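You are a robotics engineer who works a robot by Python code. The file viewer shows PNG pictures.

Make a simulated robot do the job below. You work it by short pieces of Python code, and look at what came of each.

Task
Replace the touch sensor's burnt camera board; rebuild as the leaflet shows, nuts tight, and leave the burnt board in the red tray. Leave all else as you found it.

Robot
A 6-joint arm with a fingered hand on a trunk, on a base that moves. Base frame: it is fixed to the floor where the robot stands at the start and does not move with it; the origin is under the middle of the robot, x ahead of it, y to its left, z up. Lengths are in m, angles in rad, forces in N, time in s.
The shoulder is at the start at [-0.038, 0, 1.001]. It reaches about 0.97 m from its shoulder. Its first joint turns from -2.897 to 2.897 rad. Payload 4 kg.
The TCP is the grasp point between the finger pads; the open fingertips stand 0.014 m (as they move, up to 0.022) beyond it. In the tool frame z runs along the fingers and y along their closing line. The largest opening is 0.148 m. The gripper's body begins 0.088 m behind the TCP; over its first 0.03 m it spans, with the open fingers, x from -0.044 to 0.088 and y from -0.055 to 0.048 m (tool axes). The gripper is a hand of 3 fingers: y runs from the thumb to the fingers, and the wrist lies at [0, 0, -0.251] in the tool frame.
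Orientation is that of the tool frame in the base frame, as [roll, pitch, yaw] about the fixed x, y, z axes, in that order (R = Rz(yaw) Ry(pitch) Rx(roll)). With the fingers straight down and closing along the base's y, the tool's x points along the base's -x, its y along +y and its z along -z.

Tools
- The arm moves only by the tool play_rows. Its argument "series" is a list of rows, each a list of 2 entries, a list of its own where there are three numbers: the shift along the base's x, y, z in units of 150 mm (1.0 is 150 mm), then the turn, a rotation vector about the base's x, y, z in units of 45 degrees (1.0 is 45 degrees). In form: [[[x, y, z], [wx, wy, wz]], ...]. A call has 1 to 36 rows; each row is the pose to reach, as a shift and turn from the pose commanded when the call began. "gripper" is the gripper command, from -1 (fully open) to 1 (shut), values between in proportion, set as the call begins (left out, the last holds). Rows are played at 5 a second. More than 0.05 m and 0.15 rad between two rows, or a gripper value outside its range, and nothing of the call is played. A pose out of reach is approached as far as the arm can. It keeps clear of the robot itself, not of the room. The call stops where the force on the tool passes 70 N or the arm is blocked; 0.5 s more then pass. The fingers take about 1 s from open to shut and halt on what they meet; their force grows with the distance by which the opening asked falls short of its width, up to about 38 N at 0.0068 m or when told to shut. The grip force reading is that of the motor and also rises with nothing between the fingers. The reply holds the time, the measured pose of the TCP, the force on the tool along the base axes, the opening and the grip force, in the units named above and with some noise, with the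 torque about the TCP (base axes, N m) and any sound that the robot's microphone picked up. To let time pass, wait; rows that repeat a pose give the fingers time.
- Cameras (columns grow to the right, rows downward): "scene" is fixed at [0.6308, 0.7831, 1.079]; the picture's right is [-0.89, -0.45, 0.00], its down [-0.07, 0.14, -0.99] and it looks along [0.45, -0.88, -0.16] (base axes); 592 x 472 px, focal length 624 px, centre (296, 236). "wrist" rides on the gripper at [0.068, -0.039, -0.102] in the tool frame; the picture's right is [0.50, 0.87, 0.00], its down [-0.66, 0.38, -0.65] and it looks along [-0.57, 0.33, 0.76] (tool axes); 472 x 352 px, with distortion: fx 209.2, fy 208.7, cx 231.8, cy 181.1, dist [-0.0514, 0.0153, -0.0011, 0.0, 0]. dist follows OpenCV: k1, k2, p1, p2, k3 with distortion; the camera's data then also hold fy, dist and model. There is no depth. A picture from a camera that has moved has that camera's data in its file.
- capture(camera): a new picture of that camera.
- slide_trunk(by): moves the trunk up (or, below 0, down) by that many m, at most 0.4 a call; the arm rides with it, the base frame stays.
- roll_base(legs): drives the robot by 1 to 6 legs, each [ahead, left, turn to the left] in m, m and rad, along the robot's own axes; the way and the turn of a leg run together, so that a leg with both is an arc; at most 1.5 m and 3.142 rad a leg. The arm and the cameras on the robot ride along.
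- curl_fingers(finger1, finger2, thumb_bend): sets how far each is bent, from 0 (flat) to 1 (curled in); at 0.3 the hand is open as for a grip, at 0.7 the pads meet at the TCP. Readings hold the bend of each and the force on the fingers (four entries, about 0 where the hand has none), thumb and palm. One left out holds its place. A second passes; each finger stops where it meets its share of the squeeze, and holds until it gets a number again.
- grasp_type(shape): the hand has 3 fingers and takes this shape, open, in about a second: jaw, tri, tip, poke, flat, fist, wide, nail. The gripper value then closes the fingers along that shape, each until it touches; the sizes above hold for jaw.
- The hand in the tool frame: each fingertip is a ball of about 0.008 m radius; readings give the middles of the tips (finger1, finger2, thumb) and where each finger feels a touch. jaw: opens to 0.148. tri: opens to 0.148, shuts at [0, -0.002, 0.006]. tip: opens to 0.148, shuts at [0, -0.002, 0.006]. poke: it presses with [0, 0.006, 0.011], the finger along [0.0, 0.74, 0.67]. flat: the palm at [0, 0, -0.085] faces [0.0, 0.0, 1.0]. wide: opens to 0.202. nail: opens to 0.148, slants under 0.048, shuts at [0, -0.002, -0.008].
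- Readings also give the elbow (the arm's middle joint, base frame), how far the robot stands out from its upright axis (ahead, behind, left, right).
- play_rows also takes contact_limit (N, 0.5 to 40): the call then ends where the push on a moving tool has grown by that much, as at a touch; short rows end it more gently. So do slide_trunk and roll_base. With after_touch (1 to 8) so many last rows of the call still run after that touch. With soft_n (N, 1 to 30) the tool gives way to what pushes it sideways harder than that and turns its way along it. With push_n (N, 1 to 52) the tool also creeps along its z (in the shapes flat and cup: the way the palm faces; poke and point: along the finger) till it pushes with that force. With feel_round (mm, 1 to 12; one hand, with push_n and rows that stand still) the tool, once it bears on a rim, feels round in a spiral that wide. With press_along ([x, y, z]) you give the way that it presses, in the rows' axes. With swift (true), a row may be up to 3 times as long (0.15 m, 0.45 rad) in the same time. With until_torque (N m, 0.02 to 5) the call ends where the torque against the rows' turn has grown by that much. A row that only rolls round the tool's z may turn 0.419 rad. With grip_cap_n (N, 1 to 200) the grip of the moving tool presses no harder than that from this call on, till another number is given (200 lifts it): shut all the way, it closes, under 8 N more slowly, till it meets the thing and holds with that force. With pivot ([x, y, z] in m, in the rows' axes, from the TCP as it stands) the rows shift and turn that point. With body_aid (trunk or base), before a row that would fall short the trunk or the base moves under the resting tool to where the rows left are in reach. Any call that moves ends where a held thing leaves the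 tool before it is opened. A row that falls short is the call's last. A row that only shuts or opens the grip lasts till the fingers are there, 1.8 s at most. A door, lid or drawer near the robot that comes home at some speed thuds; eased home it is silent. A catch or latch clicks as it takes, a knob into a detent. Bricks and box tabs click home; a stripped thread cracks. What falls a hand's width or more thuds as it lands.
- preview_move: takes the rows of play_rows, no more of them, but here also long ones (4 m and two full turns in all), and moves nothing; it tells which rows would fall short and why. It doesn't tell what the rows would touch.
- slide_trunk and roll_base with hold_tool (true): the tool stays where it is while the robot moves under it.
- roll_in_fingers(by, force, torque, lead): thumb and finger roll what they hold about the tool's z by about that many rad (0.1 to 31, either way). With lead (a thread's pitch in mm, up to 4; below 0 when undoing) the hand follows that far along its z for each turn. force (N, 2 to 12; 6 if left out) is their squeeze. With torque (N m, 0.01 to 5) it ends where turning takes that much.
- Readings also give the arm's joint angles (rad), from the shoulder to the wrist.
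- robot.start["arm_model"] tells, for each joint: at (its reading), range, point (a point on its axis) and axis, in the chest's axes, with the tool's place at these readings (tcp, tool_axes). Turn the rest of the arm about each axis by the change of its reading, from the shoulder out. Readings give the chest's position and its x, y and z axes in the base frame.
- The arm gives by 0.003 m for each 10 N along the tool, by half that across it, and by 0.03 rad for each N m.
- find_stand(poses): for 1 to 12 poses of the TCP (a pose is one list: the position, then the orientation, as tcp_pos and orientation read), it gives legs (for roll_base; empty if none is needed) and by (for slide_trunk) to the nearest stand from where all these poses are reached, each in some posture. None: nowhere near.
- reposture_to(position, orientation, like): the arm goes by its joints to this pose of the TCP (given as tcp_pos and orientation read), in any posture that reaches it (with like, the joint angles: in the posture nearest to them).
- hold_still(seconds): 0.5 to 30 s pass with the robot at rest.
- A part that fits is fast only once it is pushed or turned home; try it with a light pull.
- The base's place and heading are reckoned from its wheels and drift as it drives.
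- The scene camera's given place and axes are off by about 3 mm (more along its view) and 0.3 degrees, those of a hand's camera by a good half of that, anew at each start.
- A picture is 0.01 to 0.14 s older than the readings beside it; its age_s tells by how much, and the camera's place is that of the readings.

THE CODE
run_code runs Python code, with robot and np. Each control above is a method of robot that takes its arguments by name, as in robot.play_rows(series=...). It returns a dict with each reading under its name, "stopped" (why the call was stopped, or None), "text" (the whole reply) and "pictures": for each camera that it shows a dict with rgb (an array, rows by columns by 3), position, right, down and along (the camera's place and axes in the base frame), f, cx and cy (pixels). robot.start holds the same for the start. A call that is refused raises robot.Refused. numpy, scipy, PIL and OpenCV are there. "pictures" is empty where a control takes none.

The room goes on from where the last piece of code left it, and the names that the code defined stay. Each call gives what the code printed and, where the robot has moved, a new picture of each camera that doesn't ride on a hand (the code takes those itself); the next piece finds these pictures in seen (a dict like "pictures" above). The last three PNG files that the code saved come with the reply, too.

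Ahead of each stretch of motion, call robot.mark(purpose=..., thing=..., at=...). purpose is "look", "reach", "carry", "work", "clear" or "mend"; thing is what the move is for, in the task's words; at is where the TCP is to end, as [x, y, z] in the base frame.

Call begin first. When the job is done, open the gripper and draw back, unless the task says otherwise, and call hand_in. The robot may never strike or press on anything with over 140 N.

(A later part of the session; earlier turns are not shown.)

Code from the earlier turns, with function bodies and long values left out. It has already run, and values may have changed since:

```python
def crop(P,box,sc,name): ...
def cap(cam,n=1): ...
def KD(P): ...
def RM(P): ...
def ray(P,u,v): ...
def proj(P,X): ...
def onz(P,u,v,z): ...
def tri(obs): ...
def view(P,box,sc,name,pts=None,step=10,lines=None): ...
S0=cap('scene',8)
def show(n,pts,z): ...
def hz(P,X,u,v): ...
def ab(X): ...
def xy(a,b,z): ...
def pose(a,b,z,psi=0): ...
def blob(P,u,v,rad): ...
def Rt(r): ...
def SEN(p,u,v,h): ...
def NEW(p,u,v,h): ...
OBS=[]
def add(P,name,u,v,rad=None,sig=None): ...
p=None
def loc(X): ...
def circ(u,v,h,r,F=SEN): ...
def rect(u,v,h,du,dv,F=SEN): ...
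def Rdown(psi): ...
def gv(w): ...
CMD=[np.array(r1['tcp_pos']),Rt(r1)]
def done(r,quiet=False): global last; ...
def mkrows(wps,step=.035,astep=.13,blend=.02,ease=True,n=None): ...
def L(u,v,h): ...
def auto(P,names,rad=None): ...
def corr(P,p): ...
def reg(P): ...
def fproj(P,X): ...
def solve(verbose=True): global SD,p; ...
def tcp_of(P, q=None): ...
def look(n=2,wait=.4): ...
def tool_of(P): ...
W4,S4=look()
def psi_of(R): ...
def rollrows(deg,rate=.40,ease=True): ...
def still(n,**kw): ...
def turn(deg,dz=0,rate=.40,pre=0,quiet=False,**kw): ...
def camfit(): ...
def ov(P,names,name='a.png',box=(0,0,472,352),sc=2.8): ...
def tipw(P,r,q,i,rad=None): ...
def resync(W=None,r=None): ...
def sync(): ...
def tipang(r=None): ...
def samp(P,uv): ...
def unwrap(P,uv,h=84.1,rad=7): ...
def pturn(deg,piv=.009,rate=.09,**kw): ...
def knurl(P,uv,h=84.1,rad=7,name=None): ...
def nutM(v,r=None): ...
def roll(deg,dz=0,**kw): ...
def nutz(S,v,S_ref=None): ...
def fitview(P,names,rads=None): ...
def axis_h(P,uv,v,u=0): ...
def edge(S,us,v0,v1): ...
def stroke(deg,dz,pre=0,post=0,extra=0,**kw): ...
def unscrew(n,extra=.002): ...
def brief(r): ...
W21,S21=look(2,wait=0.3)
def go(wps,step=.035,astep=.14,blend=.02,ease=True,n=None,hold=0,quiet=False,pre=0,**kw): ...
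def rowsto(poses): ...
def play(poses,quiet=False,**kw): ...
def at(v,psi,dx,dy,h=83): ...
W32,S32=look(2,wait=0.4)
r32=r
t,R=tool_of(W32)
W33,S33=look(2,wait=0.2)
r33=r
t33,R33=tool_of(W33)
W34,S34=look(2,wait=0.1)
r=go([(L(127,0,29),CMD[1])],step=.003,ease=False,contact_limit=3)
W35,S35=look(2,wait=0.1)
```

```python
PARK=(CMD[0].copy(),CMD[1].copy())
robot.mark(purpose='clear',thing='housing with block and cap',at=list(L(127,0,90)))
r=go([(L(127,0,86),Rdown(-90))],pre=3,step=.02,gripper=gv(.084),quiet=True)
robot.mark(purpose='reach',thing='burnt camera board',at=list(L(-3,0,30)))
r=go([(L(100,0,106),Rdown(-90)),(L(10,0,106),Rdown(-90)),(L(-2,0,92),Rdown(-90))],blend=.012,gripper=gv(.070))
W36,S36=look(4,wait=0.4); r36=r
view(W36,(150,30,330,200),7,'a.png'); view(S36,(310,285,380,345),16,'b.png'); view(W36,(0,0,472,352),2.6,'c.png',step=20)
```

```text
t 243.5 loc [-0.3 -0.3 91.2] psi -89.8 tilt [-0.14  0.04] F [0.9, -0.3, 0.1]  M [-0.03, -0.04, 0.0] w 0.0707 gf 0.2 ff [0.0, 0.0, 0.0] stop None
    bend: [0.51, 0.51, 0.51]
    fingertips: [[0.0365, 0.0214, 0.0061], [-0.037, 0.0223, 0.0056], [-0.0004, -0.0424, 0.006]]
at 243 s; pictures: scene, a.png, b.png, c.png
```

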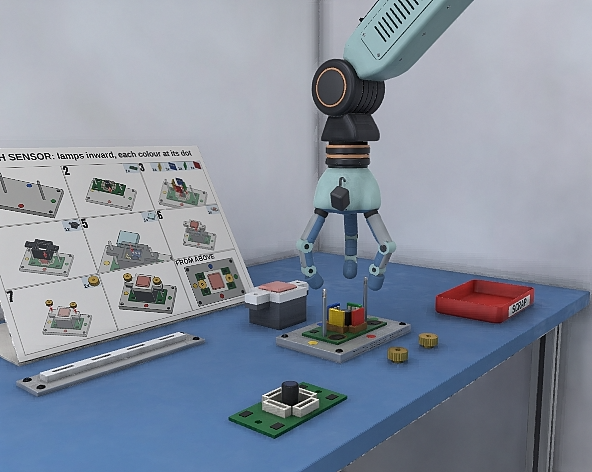

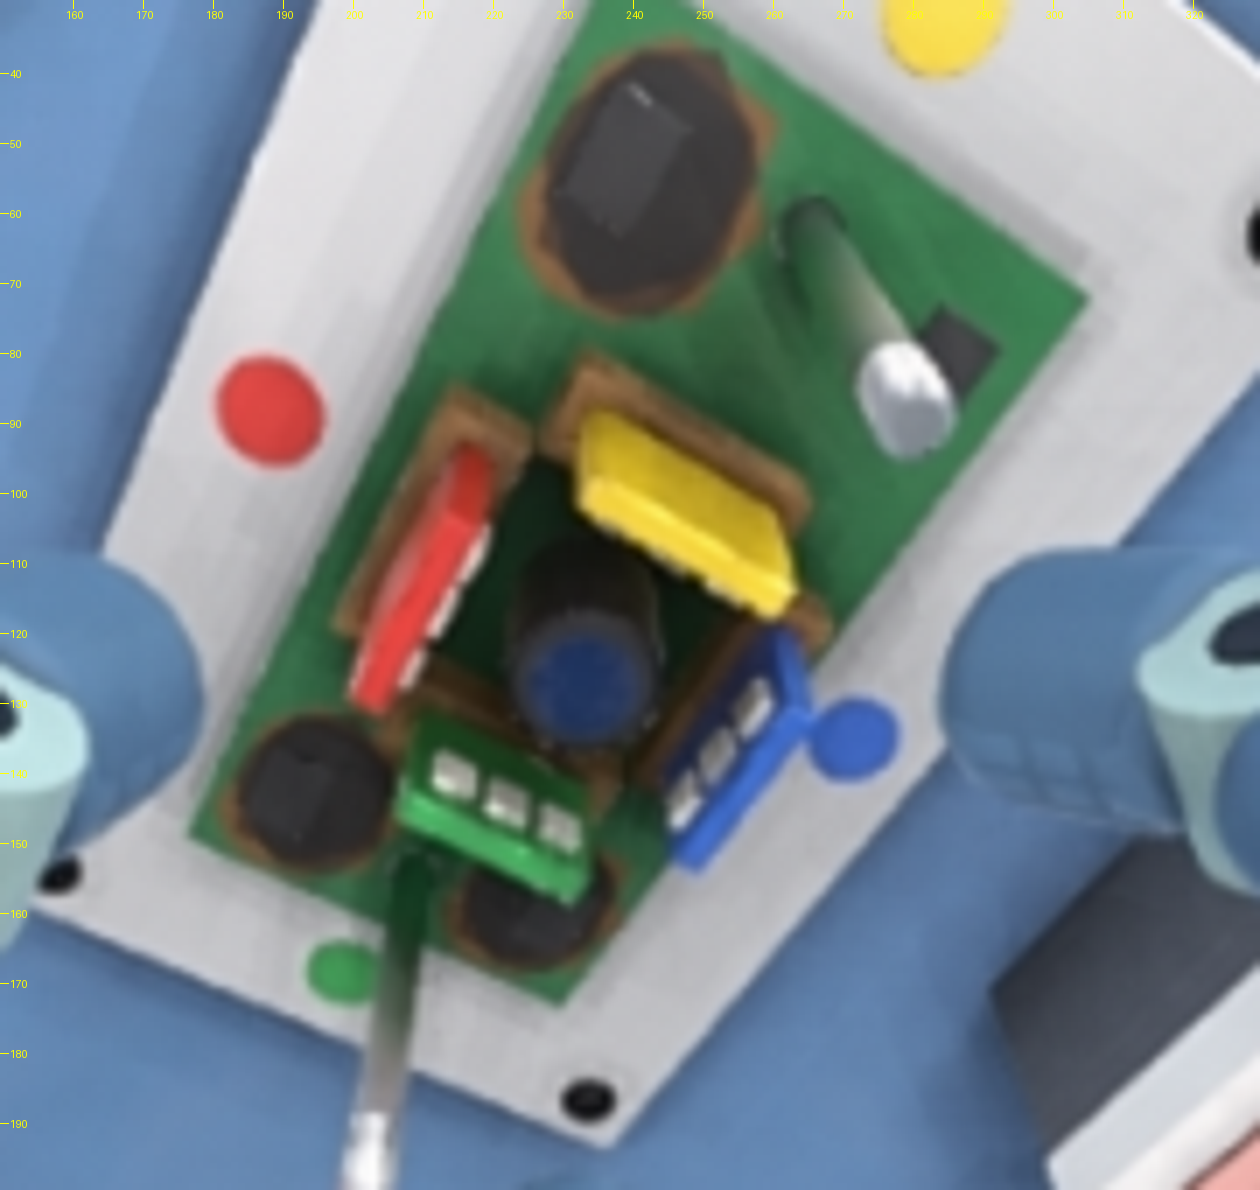

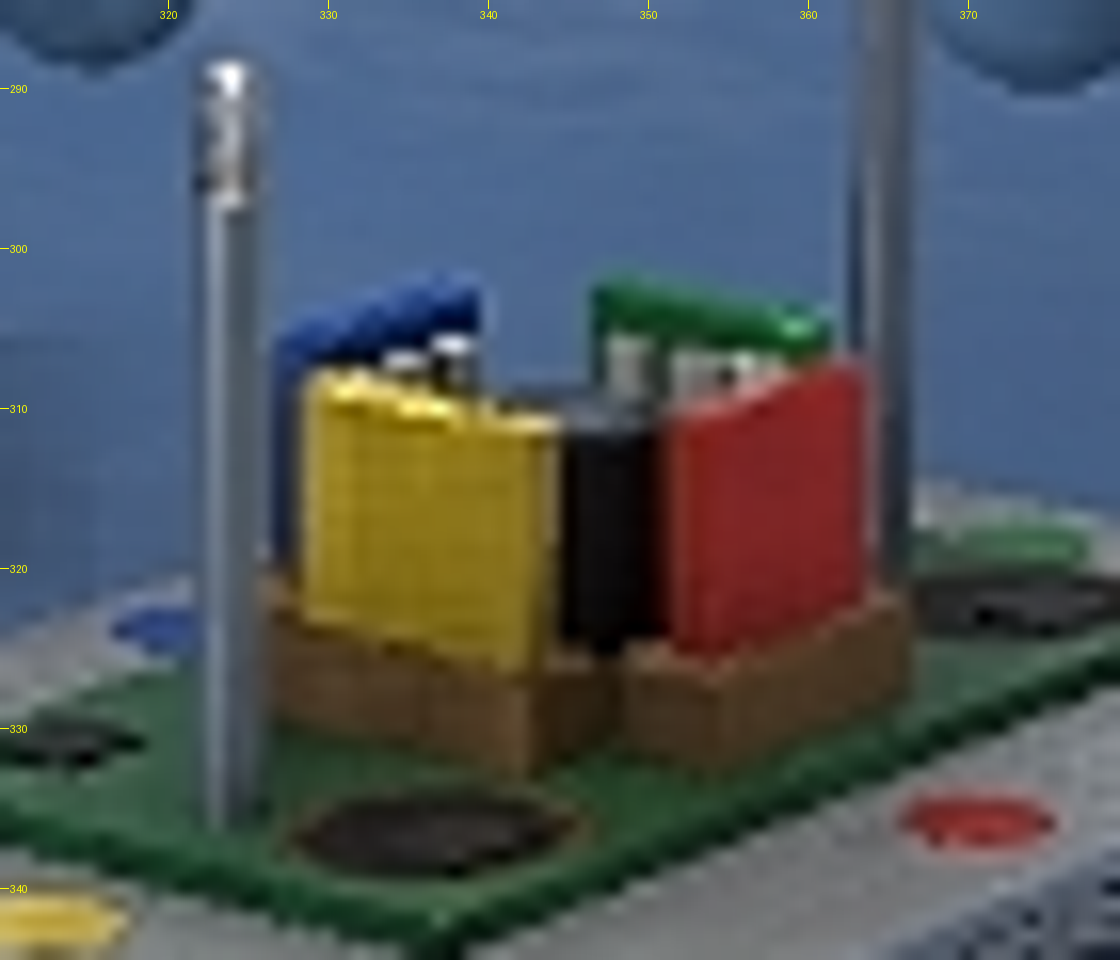

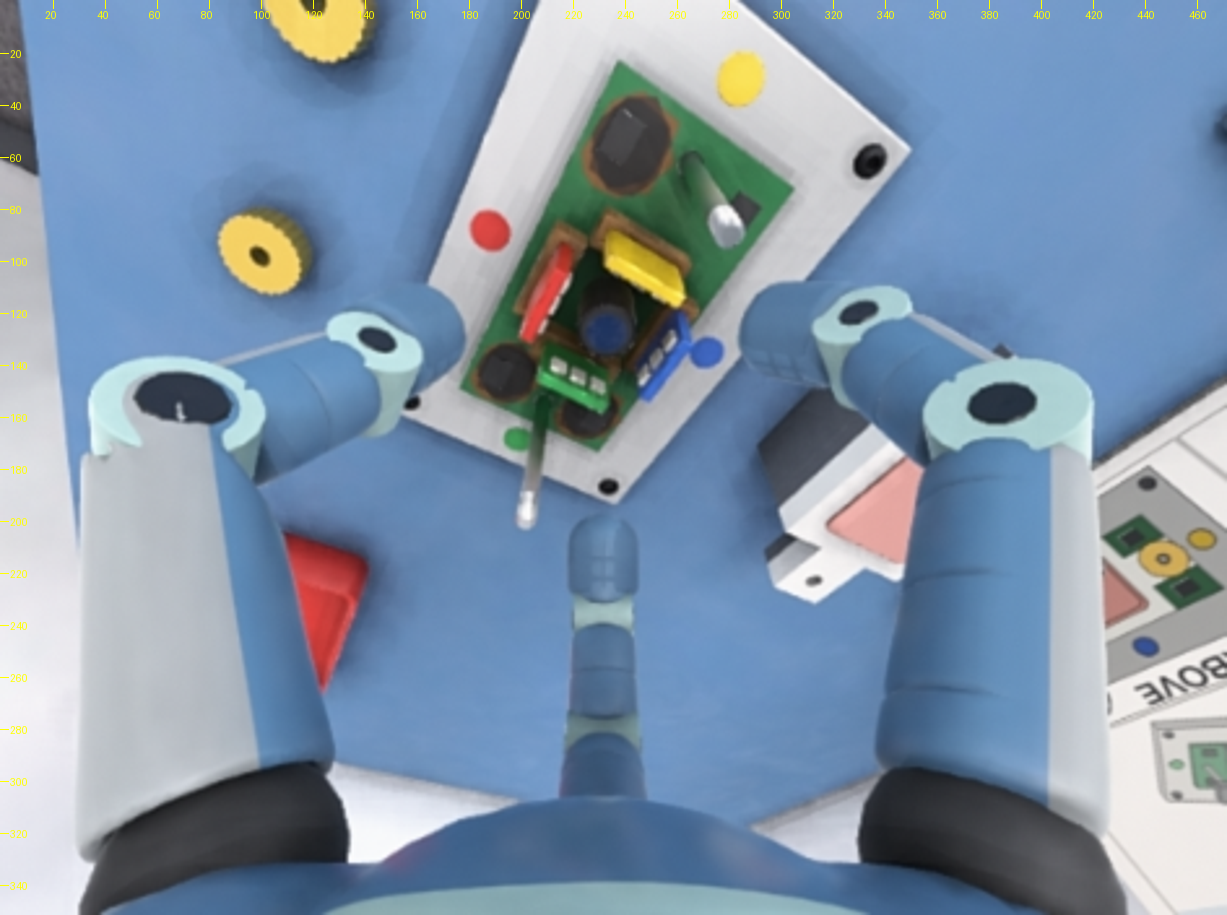

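```python
auto(W36,['red','yel','sFL','sFR','blue']); solve(False); t36,R36=tool_of(W36); print(loc(t36),psi_of(R36))
Wc=corr(W36,p); Sc=corr(S36,p)
def lamp_wire(F,k,d,w,th,z0,z1):
    a=np.radians(90*k); n=np.array([np.cos(a),np.sin(a)]); s=np.array([-n[1],n[0]]); out=[]
    C=[(d+i*th/2)*n+j*w/2*s for i,j in ((1,1),(1,-1),(-1,-1),(-1,1),(1,1))]
    out.append([F(*c,z1) for c in C]); out.append([F(*c,z0) for c in C])
    for c in C[:4]: out.append([F(*c,z0),F(*c,z1)])
    return out
def board_wire(F,lamps=(0,1,2,3),d=20,w=26,th=3.2,top=33.5,sw=32,st=8.5,sh=12.2):
    G=[]
    for k in range(4):
        G+=lamp_wire(F,k,d,sw,st,3.3,sh)[:1]
        if k in lamps: G+=lamp_wire(F,k,d,w,th,sh,top)
    G.append([F(8.6*np.cos(a),8.6*np.sin(a),27.7) for a in np.linspace(0,2*np.pi,25)])
    G.append([F(a*30.8,b*58.8,3.3) for a,b in ((1,1),(1,-1),(-1,-1),(-1,1),(1,1))])
    return G
FO=lambda u,v,h:L(u,v,h+12)
G=board_wire(FO)
view(W36,(185,70,280,170),12,'a.png',lines=[proj(Wc,g) for g in G]); view(S36,(320,295,375,340),20,'b.png',lines=[proj(Sc,g) for g in G])
G=board_wire(lambda u,v,h:NEW(p,u,v,h),lamps=())
view(S36,(250,372,330,425),14,'c.png',lines=[proj(Sc,g) for g in G])
```

```text
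red [189.1  89. ] (188.22, 88.4); yel [285.5  30.6] (284.39, 30.09); sFL [335.6  62.3] (334.05, 61.65); sFR [234.5 187.6] (233.38, 187.35); blue [272.4 135.8] (268.73, 134.21); 
[-0.8119 -0.4015 90.811 ] -89.80679304185927
at 243 s; pictures: a.png, b.png, c.png
```

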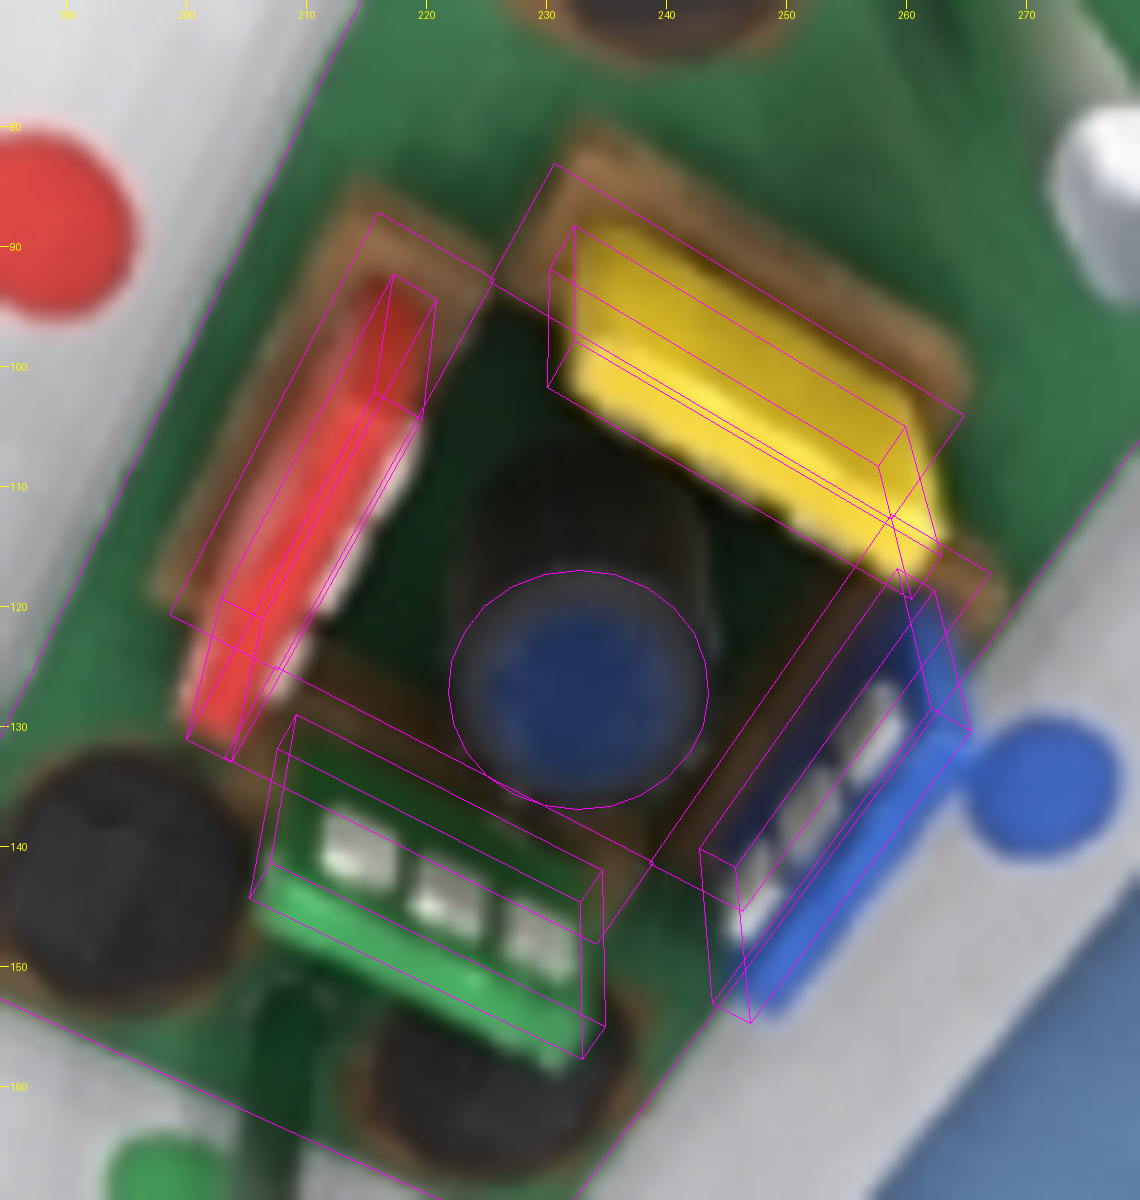

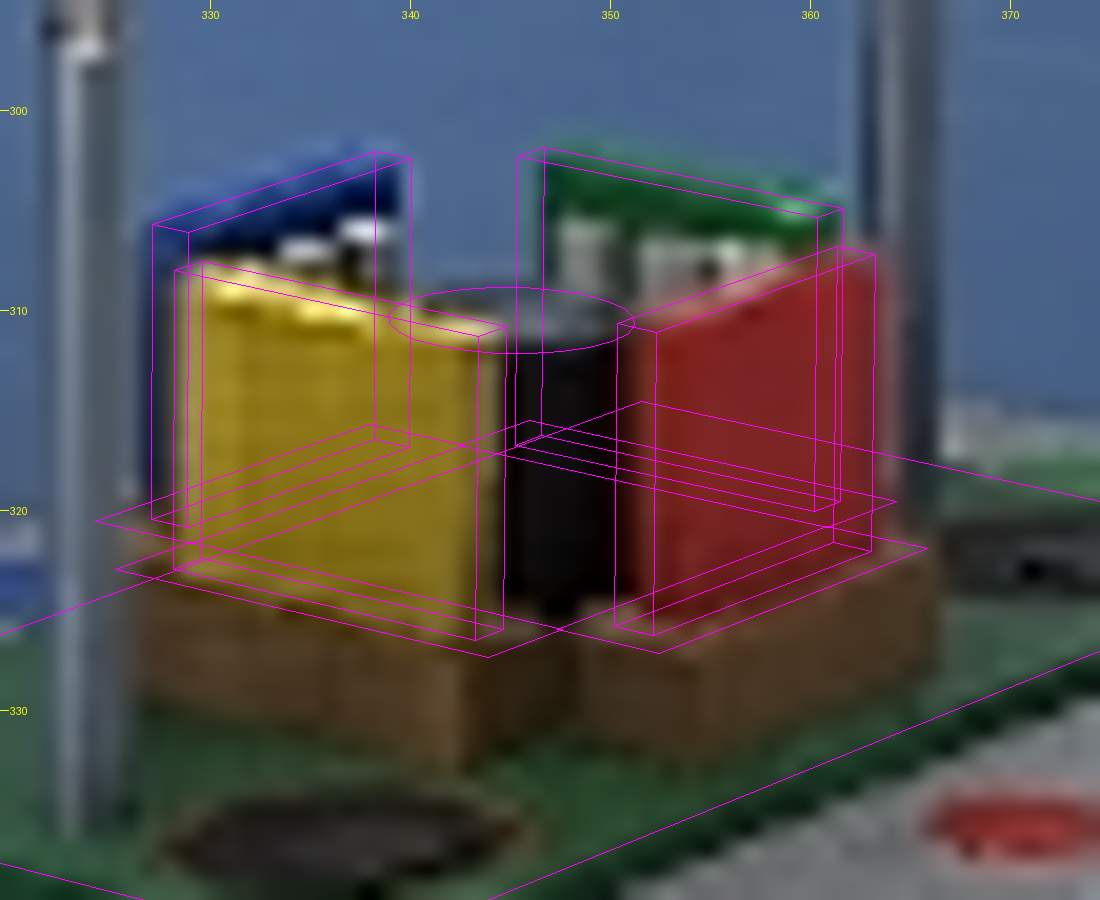

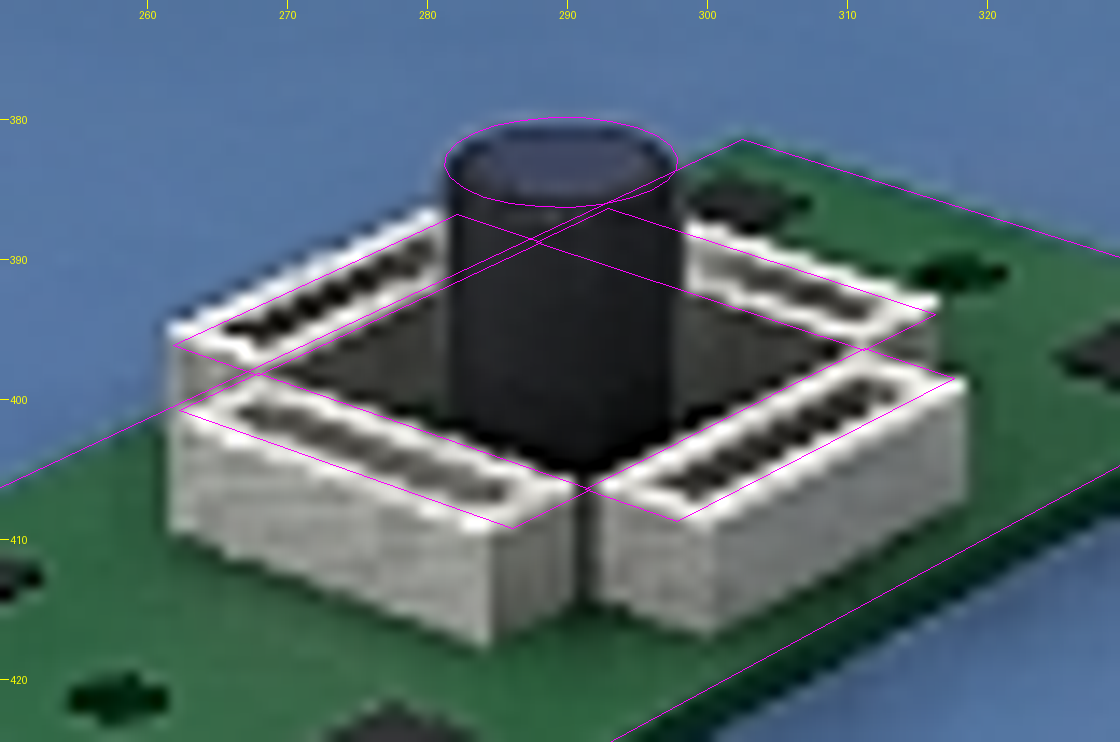

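```python
OBS.pop(); solve(False); t36,R36=tool_of(W36); Wc=corr(W36,p); Sc=corr(S36,p); print(loc(t36))
DIM=dict(d=21,w=24,th=3.2,top=34,sw=30.6,st=9.6,sh=12.3)
G=board_wire(FO,**DIM)
view(W36,(185,70,280,170),11,'a.png',lines=[proj(Wc,g) for g in G])
G=board_wire(lambda u,v,h:NEW(p,u,v,h),lamps=(),**DIM)
for k in range(4): G+=lamp_wire(lambda u,v,h:NEW(p,u,v,h),k,21,24.6,3.8,12.3,12.3)[:1]
view(W21,(0,85,105,165),11,'b.png',lines=[proj(corr(W21,p),g) for g in G])
view(S0,(135,155,215,215),15,'c.png',step=0)
```

```text
[-0.9153 -0.4437 90.5292]
at 243 s; pictures: a.png, b.png, c.png
```

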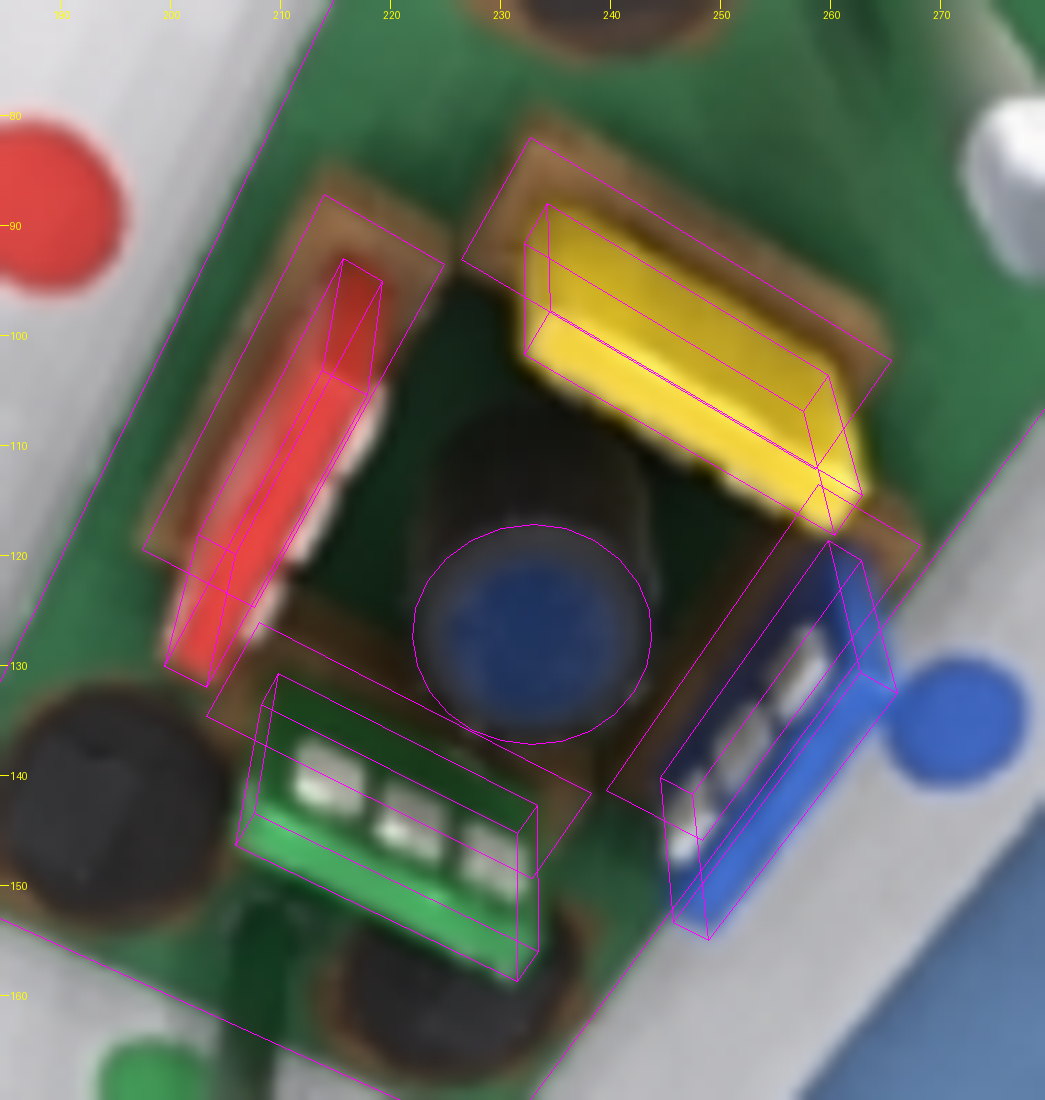

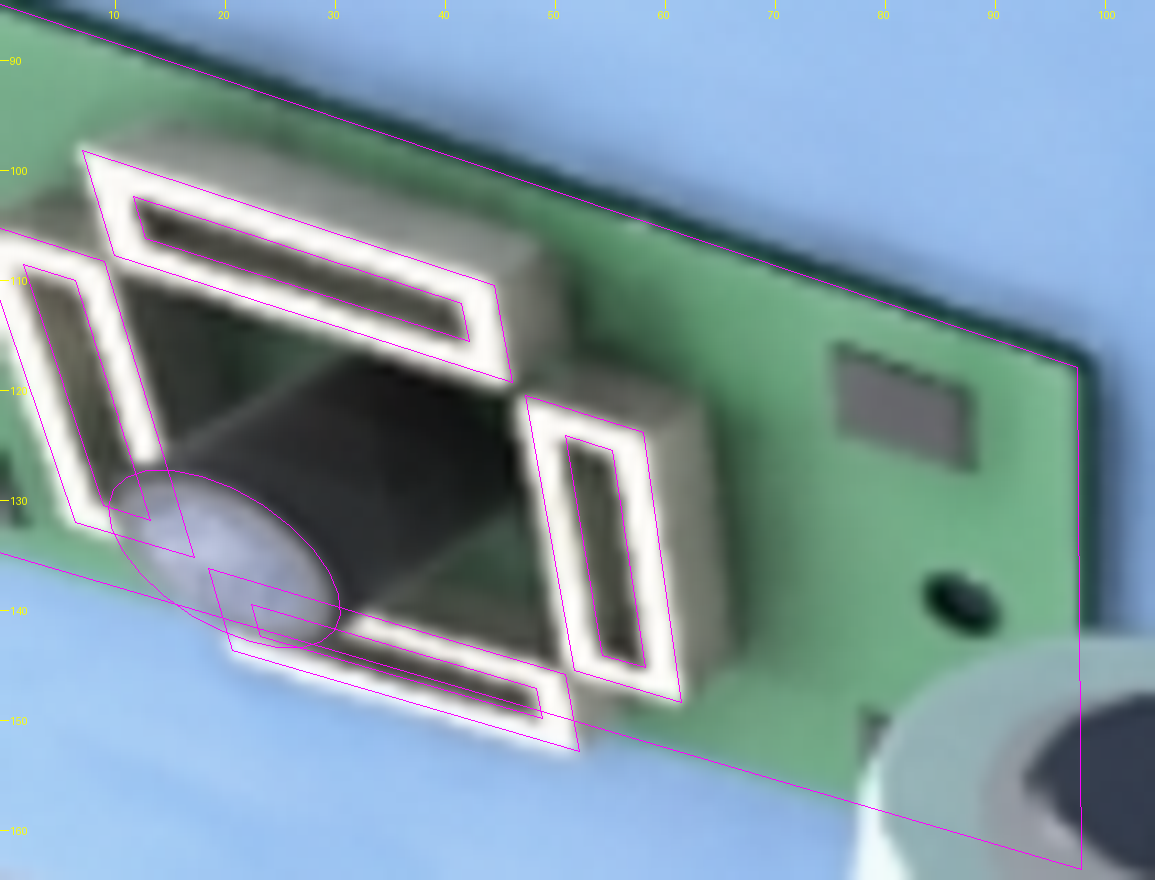

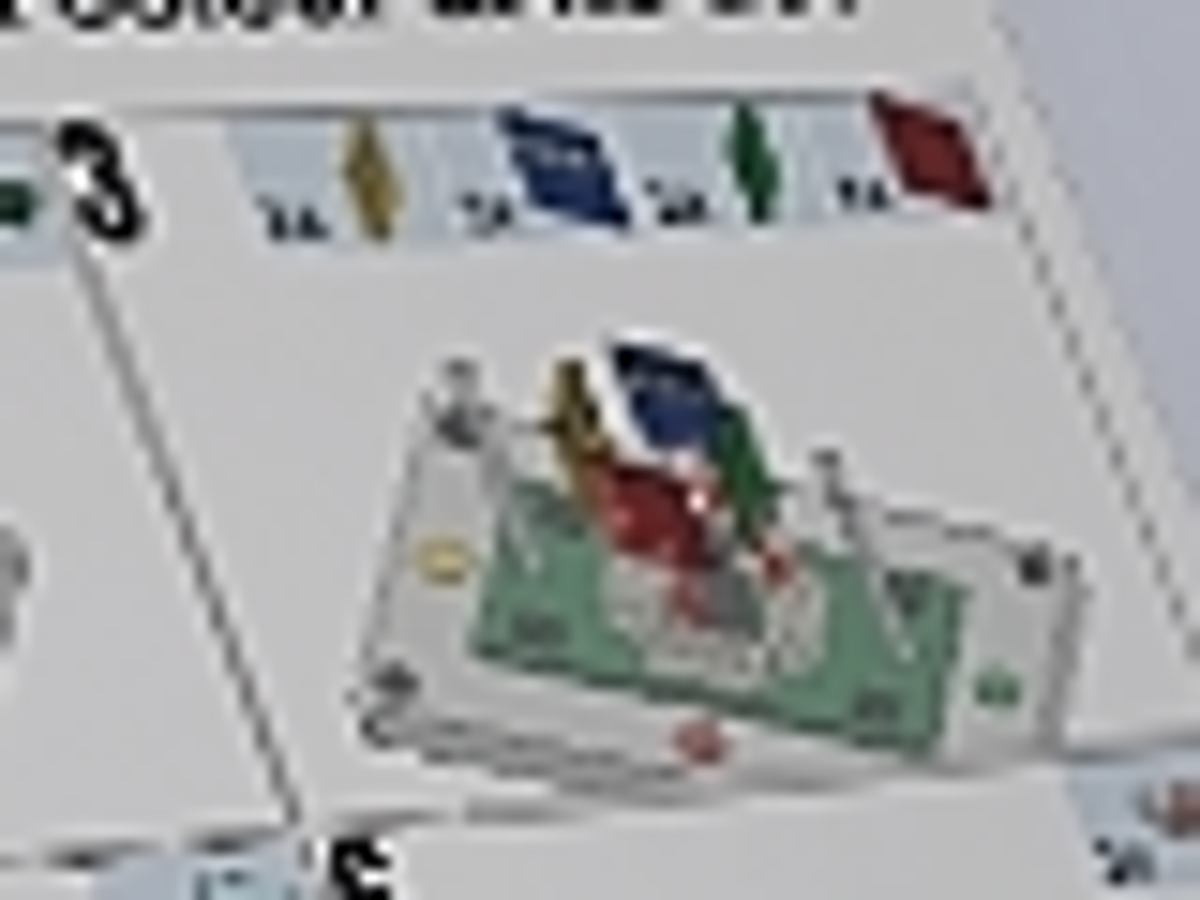

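```python
print([ (round(psi_of(Rt(x))),x['joint angles']) for x in (r32,r33,r36)])
CMD[0]=t36+[0,0,.0005]
r=go([(L(-3,0,36),Rdown(-90))],step=.016,quiet=True)
r=go([(L(-3,0,26),Rdown(-90))],step=.002,ease=False,contact_limit=2)
r=still(8,gripper=1,grip_cap_n=7); print(tipang())
W37,S37=look(2,wait=0.2); r37=r
view(W37,(130,60,350,260),5.5,'a.png'); view(S37,(295,260,405,355),10,'b.png')
```

```text
[(-90, [0.223, 0.171, 0.0, 1.888, 0.056, 0.895, -0.023]), (-90, [0.222, 0.25, 0.0, 1.936, 0.061, 0.768, -0.031]), (-90, [0.223, 0.175, 0.0, 1.908, 0.056, 0.869, -0.026])]
t 246.6 loc [-3.9 -1.5 30.1] psi -89.8 tilt [-0.2   0.05] F [-0.4, 0.3, 0.0]  M [0.0, -0.01, 0.0] w 0.0708 gf 0.2 ff [0.7, 0.0, 0.0] stop stopped in row 6: the force on the tool changed by as much as was asked; the commanded pose now lies on the row's line, as far along as the tool got
    bend: [0.51, 0.51, 0.51]
    fingertips: [[0.0383, 0.0218, 0.0055], [-0.037, 0.0223, 0.0056], [-0.0004, -0.0424, 0.006]]
    touch: [[0.0359, 0.025, 0.0146], -, -]
t 249.6 loc [-2.7 -1.9 30. ] psi -89.8 tilt [-0.23 -0.06] F [-0.1, -0.7, 0.6] [-0.06, 0.25, 0.31] M [-0.05, 0.02, 0.0] w 0.0511 gf 6.5 ff [5.6, 6.0, 4.4] stop None
    bend: [0.54, 0.55, 0.59]
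    fingertips: [[0.0328, 0.0193, 0.0057], [-0.031, 0.0186, 0.0062], [0.0013, -0.027, 0.0051]]
    touch: [[0.0269, 0.0184, 0.0064], [-0.0263, 0.0185, 0.0068], [-0.0006, -0.0222, 0.0056]]
(array([ 0., -1.,  3.]), array([38.1, 36.2, 27. ]))
at 250 s; pictures: scene, a.png, b.png
```

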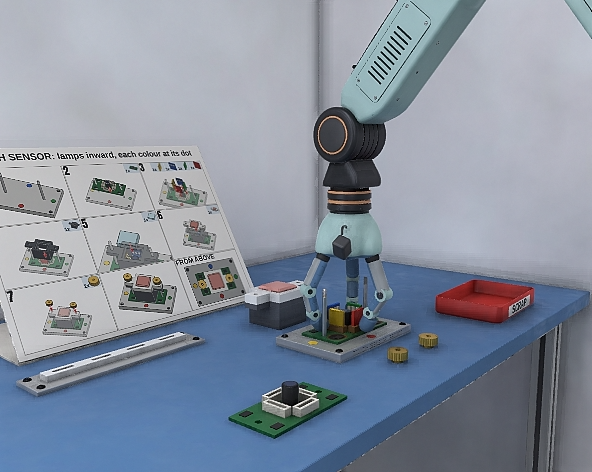

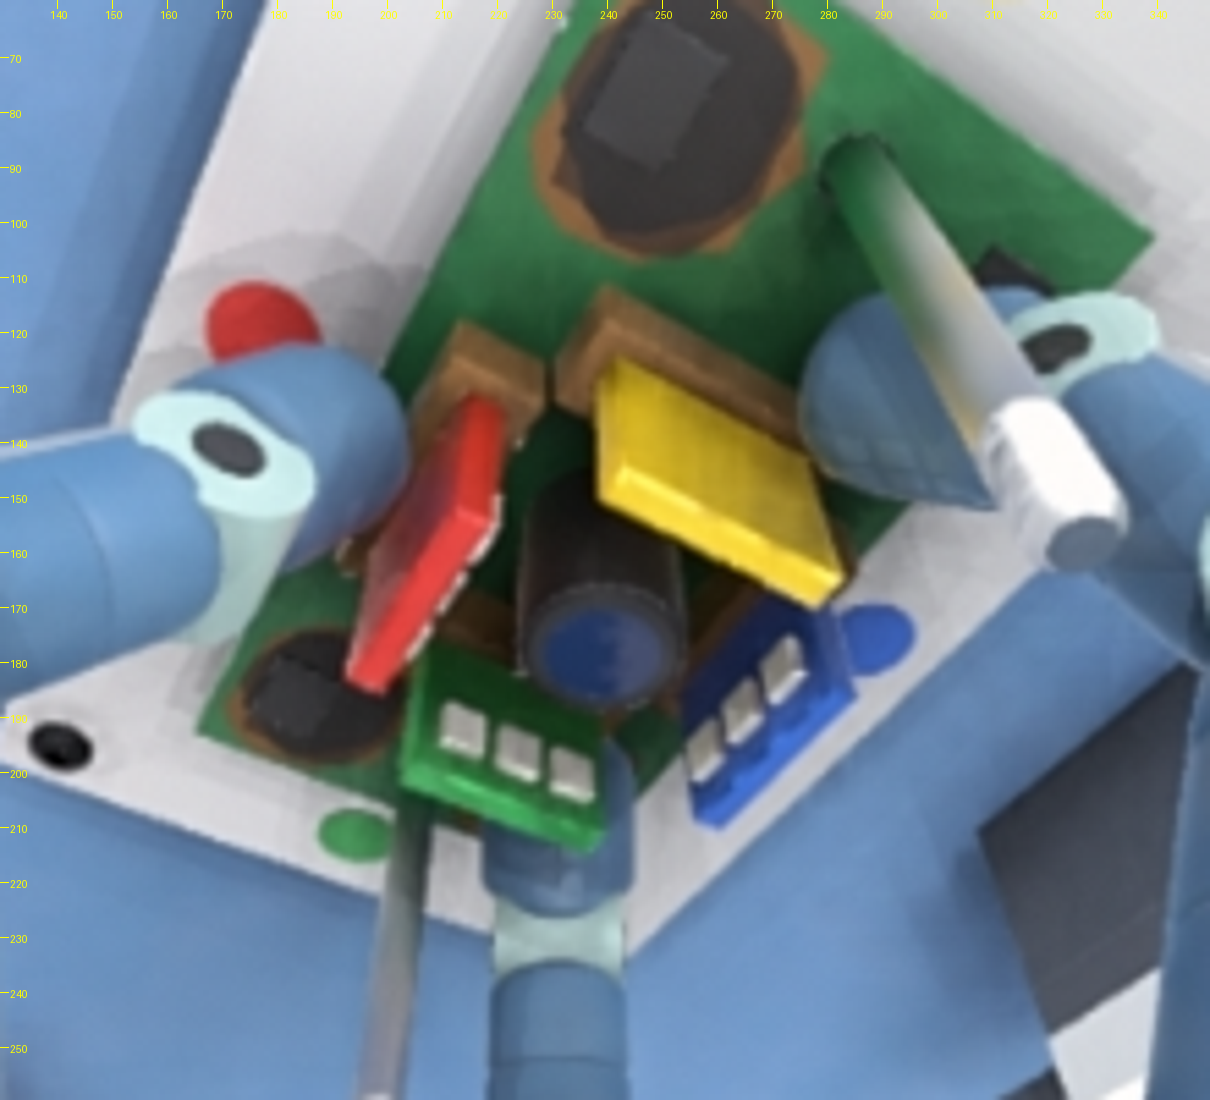

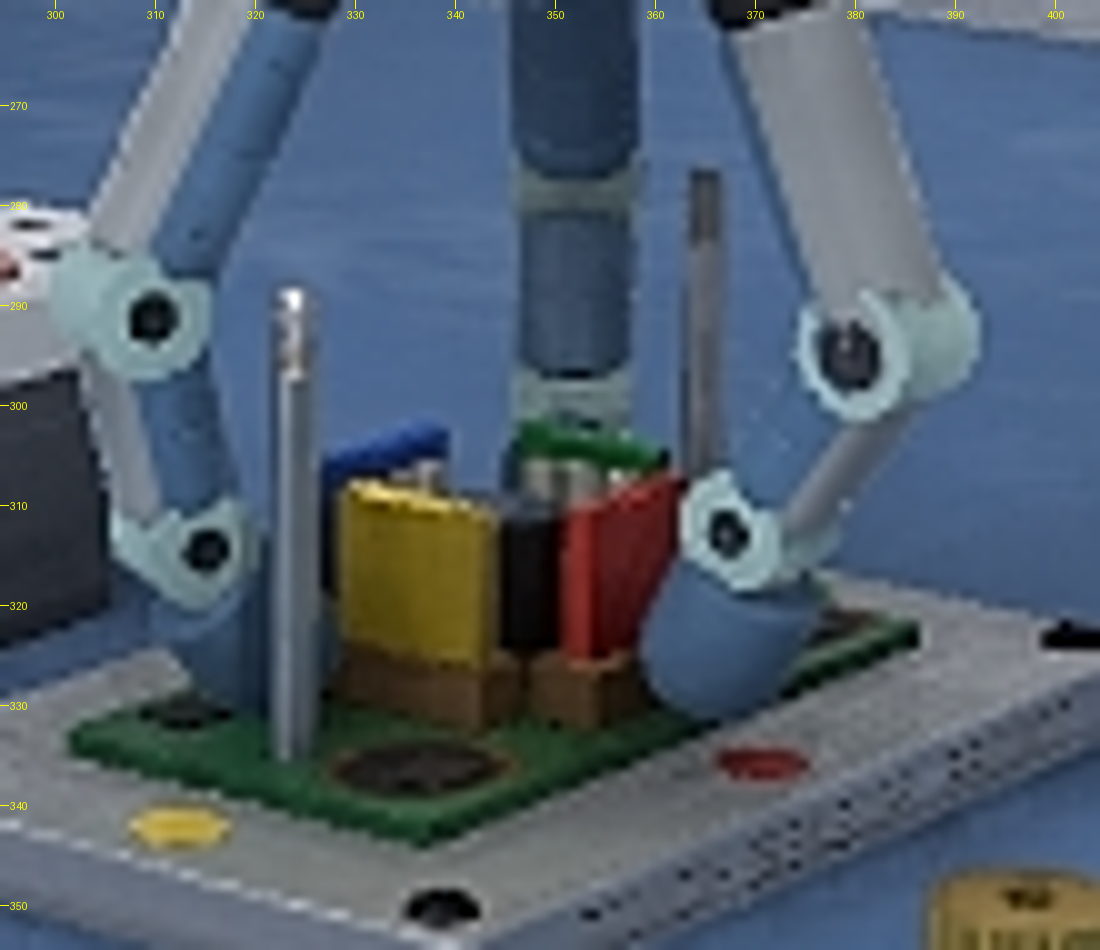

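```python
robot.mark(purpose='carry',thing='burnt camera board',at=list(L(-88,-286,22)))
r=go([(CMD[0]+[0,0,.078],CMD[1])],step=.005,ease=False,contact_limit=4)
W38,S38=look(2,wait=0.1); r38=r
view(W38,(130,60,350,260),5.5,'a.png'); view(S38,(275,210,425,370),7,'b.png')
Sc=corr(S0,p)
print([loc(onz(Sc,u,v,L(0,0,0)[2])).round(1) for u,v in [(435,311),(499,323),(533.5,302)]])
Q=corr(W4,p); G=[]
for h in (24,27):
    print(h,[loc(onz(Sc,u,v,L(0,0,h)[2])).round(1) for u,v in [(435,296),(500,306.5),(534,287),(473,278.5)]])
    print(h,[loc(onz(Q,u,v,L(0,0,h)[2])).round(1) for u,v in [(181.5,239),(278.5,271)]])
view(W4,(165,195,295,290),9,'c.png')
```

```text
t 252.9 loc [-4.7  0.6 92.8] psi -89.8 tilt [-0.2   0.05] F [-0.8, -1.2, -0.8]  M [0.0, 0.03, -0.01] w 0.0429 gf 7.3 ff [3.4, 3.7, 3.2] stop stopped in row 15: the held thing left the tool; the commanded pose is now the measured one
    bend: [0.58, 0.59, 0.61]
    fingertips: [[0.0269, 0.0155, 0.0051], [-0.0256, 0.0148, 0.0037], [0.0001, -0.0225, 0.0039]]
    touch: [[0.021, 0.0149, 0.0044], [-0.0203, 0.0149, 0.0046], [0.0003, -0.0167, 0.0068]]
[array([ -29.5, -206.3,    0. ]), array([-136., -208.,    0.]), array([-130.7, -364.9,    0. ])]
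24 [array([ -27. , -209.3,   24. ]), array([-133.7, -214.4,   24. ]), array([-126.9, -374. ,   24. ]), array([ -17.7, -369.6,   24. ])]
24 [array([-141.3, -203.9,   24. ]), array([ -28.7, -359.2,   24. ])]
27 [array([ -32.7, -198.7,   27. ]), array([-138.1, -203.7,   27. ]), array([-131.3, -361.4,   27. ]), array([ -23.4, -357. ,   27. ])]
27 [array([-138.4, -200. ,   27. ]), array([ -27.7, -352.7,   27. ])]
at 253 s; pictures: scene, a.png, b.png, c.png
```

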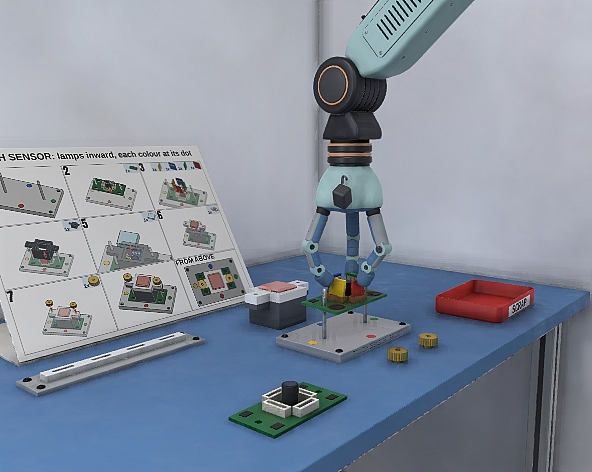

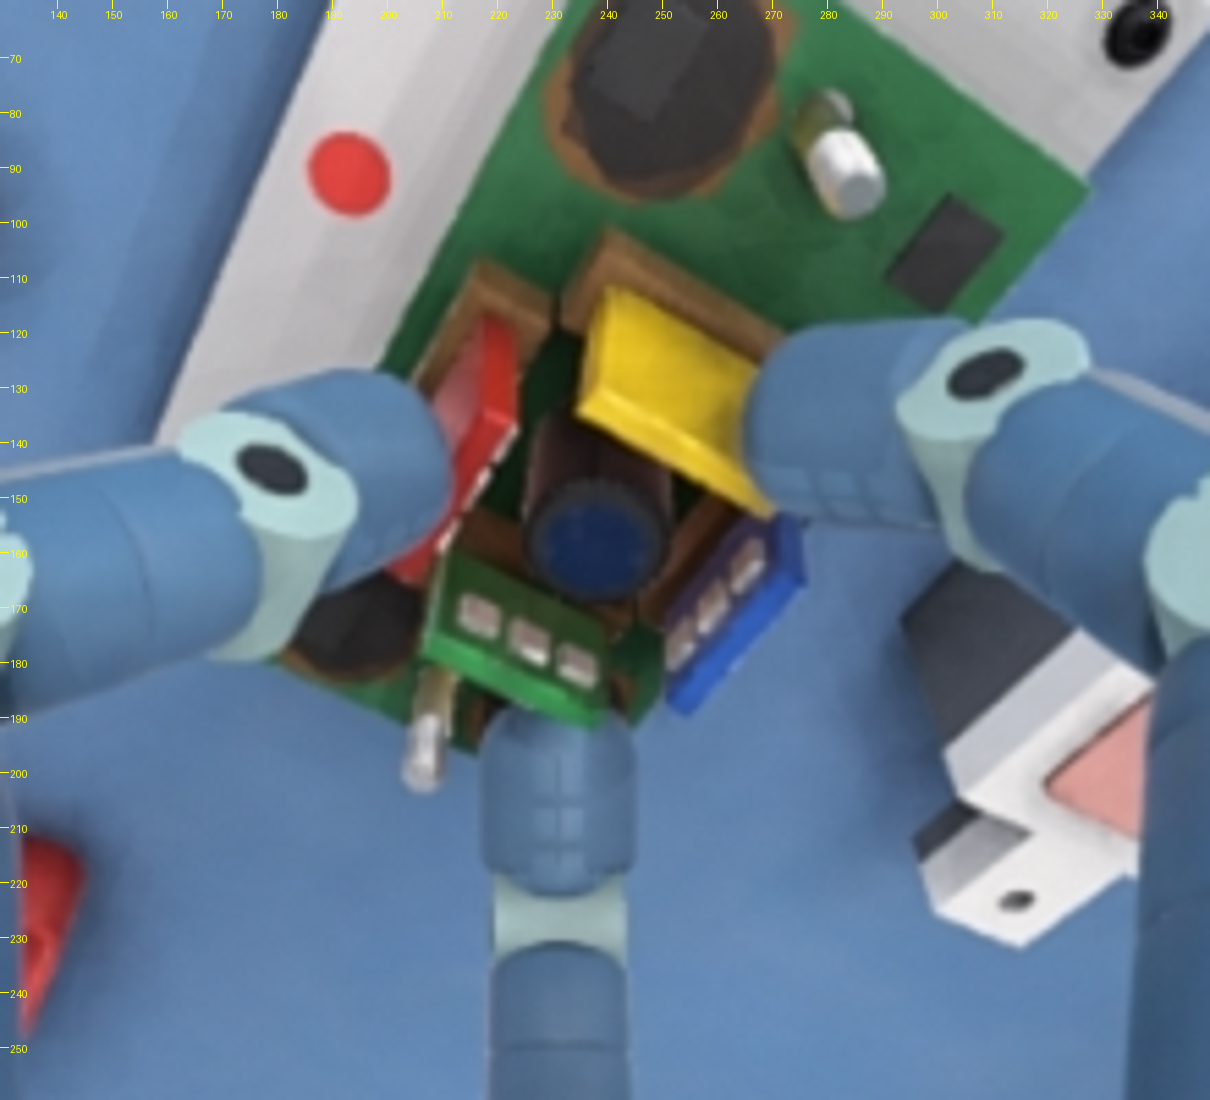

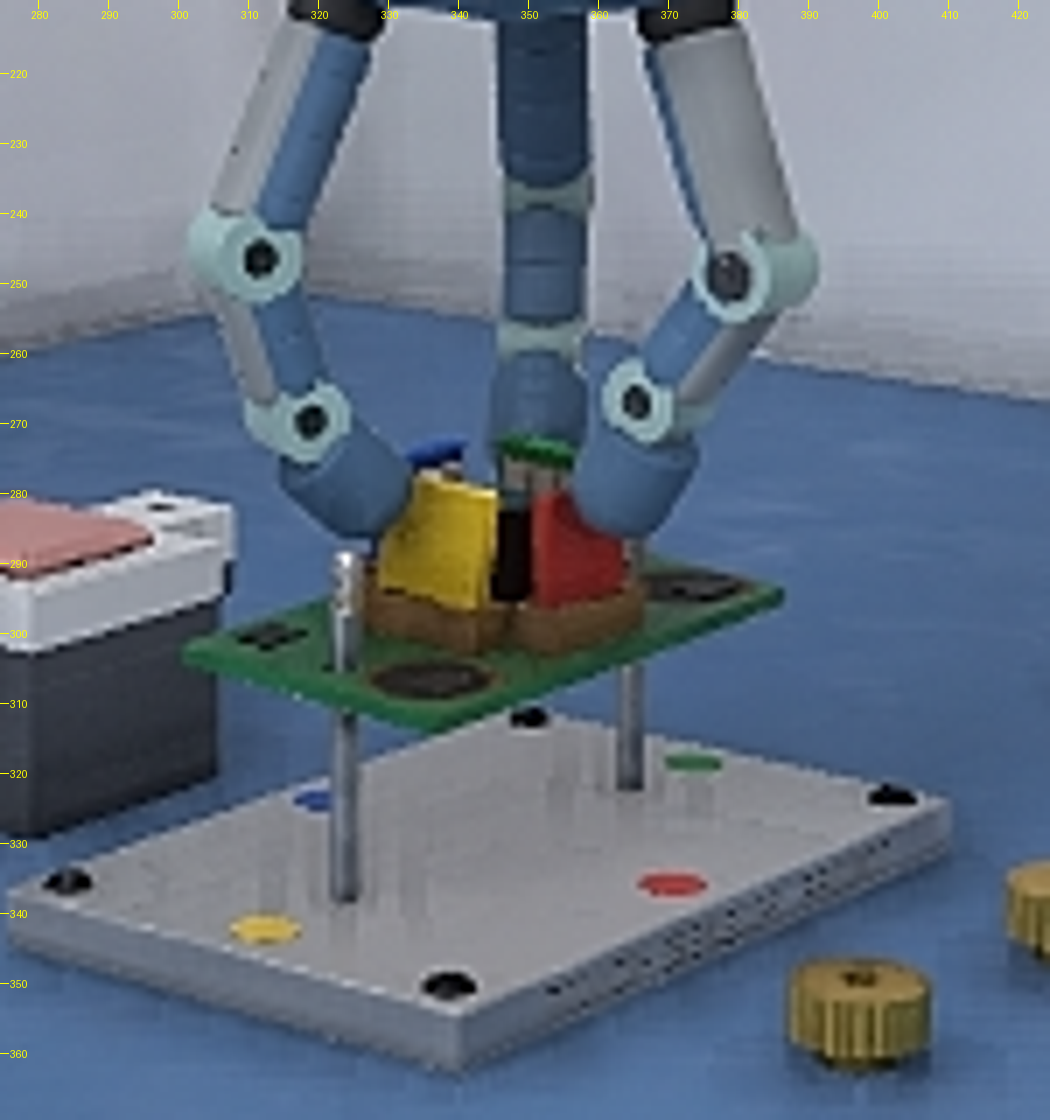

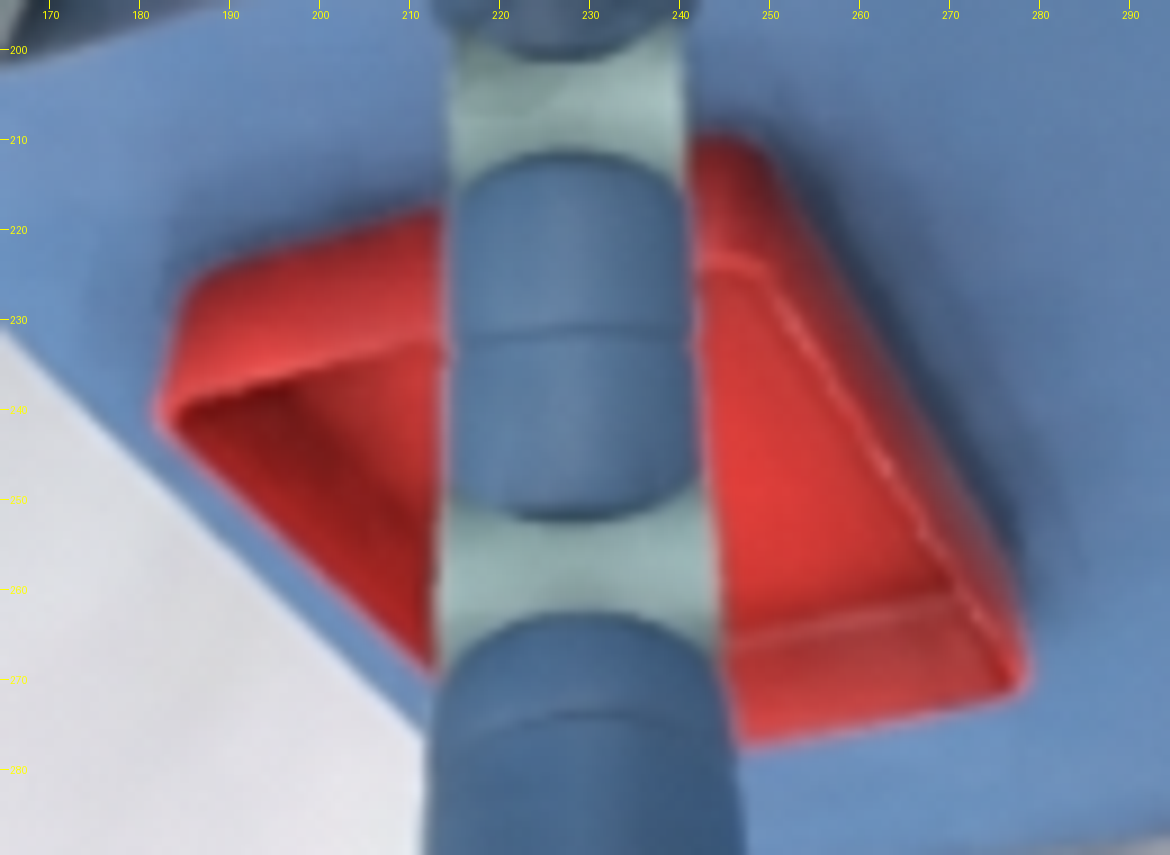

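```python
robot.mark(purpose='mend',thing='burnt camera board',at=list(L(-7,0,39)))
Wx=cap('wrist',1); print('change',np.abs(Wx['rgb'][100:200,200:290].astype(float)-W38['rgb'][100:200,200:290]).mean())
c=loc(CMD[0])
r=go([(L(c[0],c[1],44),CMD[1])],step=.005,ease=False,contact_limit=2.5)
W39,S39=look(2,wait=0.1); r39=r
view(W39,(130,60,350,260),5.5,'a.png'); view(S39,(275,240,425,370),7,'b.png')
```

```text
change 2.954074074074074
t 256.3 loc [-4.9 -0.  49.4] psi -89.8 tilt [-0.2   0.05] F [1.1, -0.7, -0.7]  M [-0.01, -0.02, -0.01] w 0.0427 gf 7.6 ff [4.8, 5.2, 1.5] stop stopped in row 10: the force on the tool changed by as much as was asked; the commanded pose now lies on the row's line, as far along as the tool got
    bend: [0.58, 0.58, 0.61]
    fingertips: [[0.0271, 0.0155, 0.0045], [-0.0259, 0.0168, 0.0054], [-0.0002, -0.0214, 0.0046]]
    touch: [[0.0207, 0.0166, 0.0063], [-0.0205, 0.0156, 0.0058], [0.0004, -0.0147, 0.0052]]
at 257 s; pictures: scene, a.png, b.png
```

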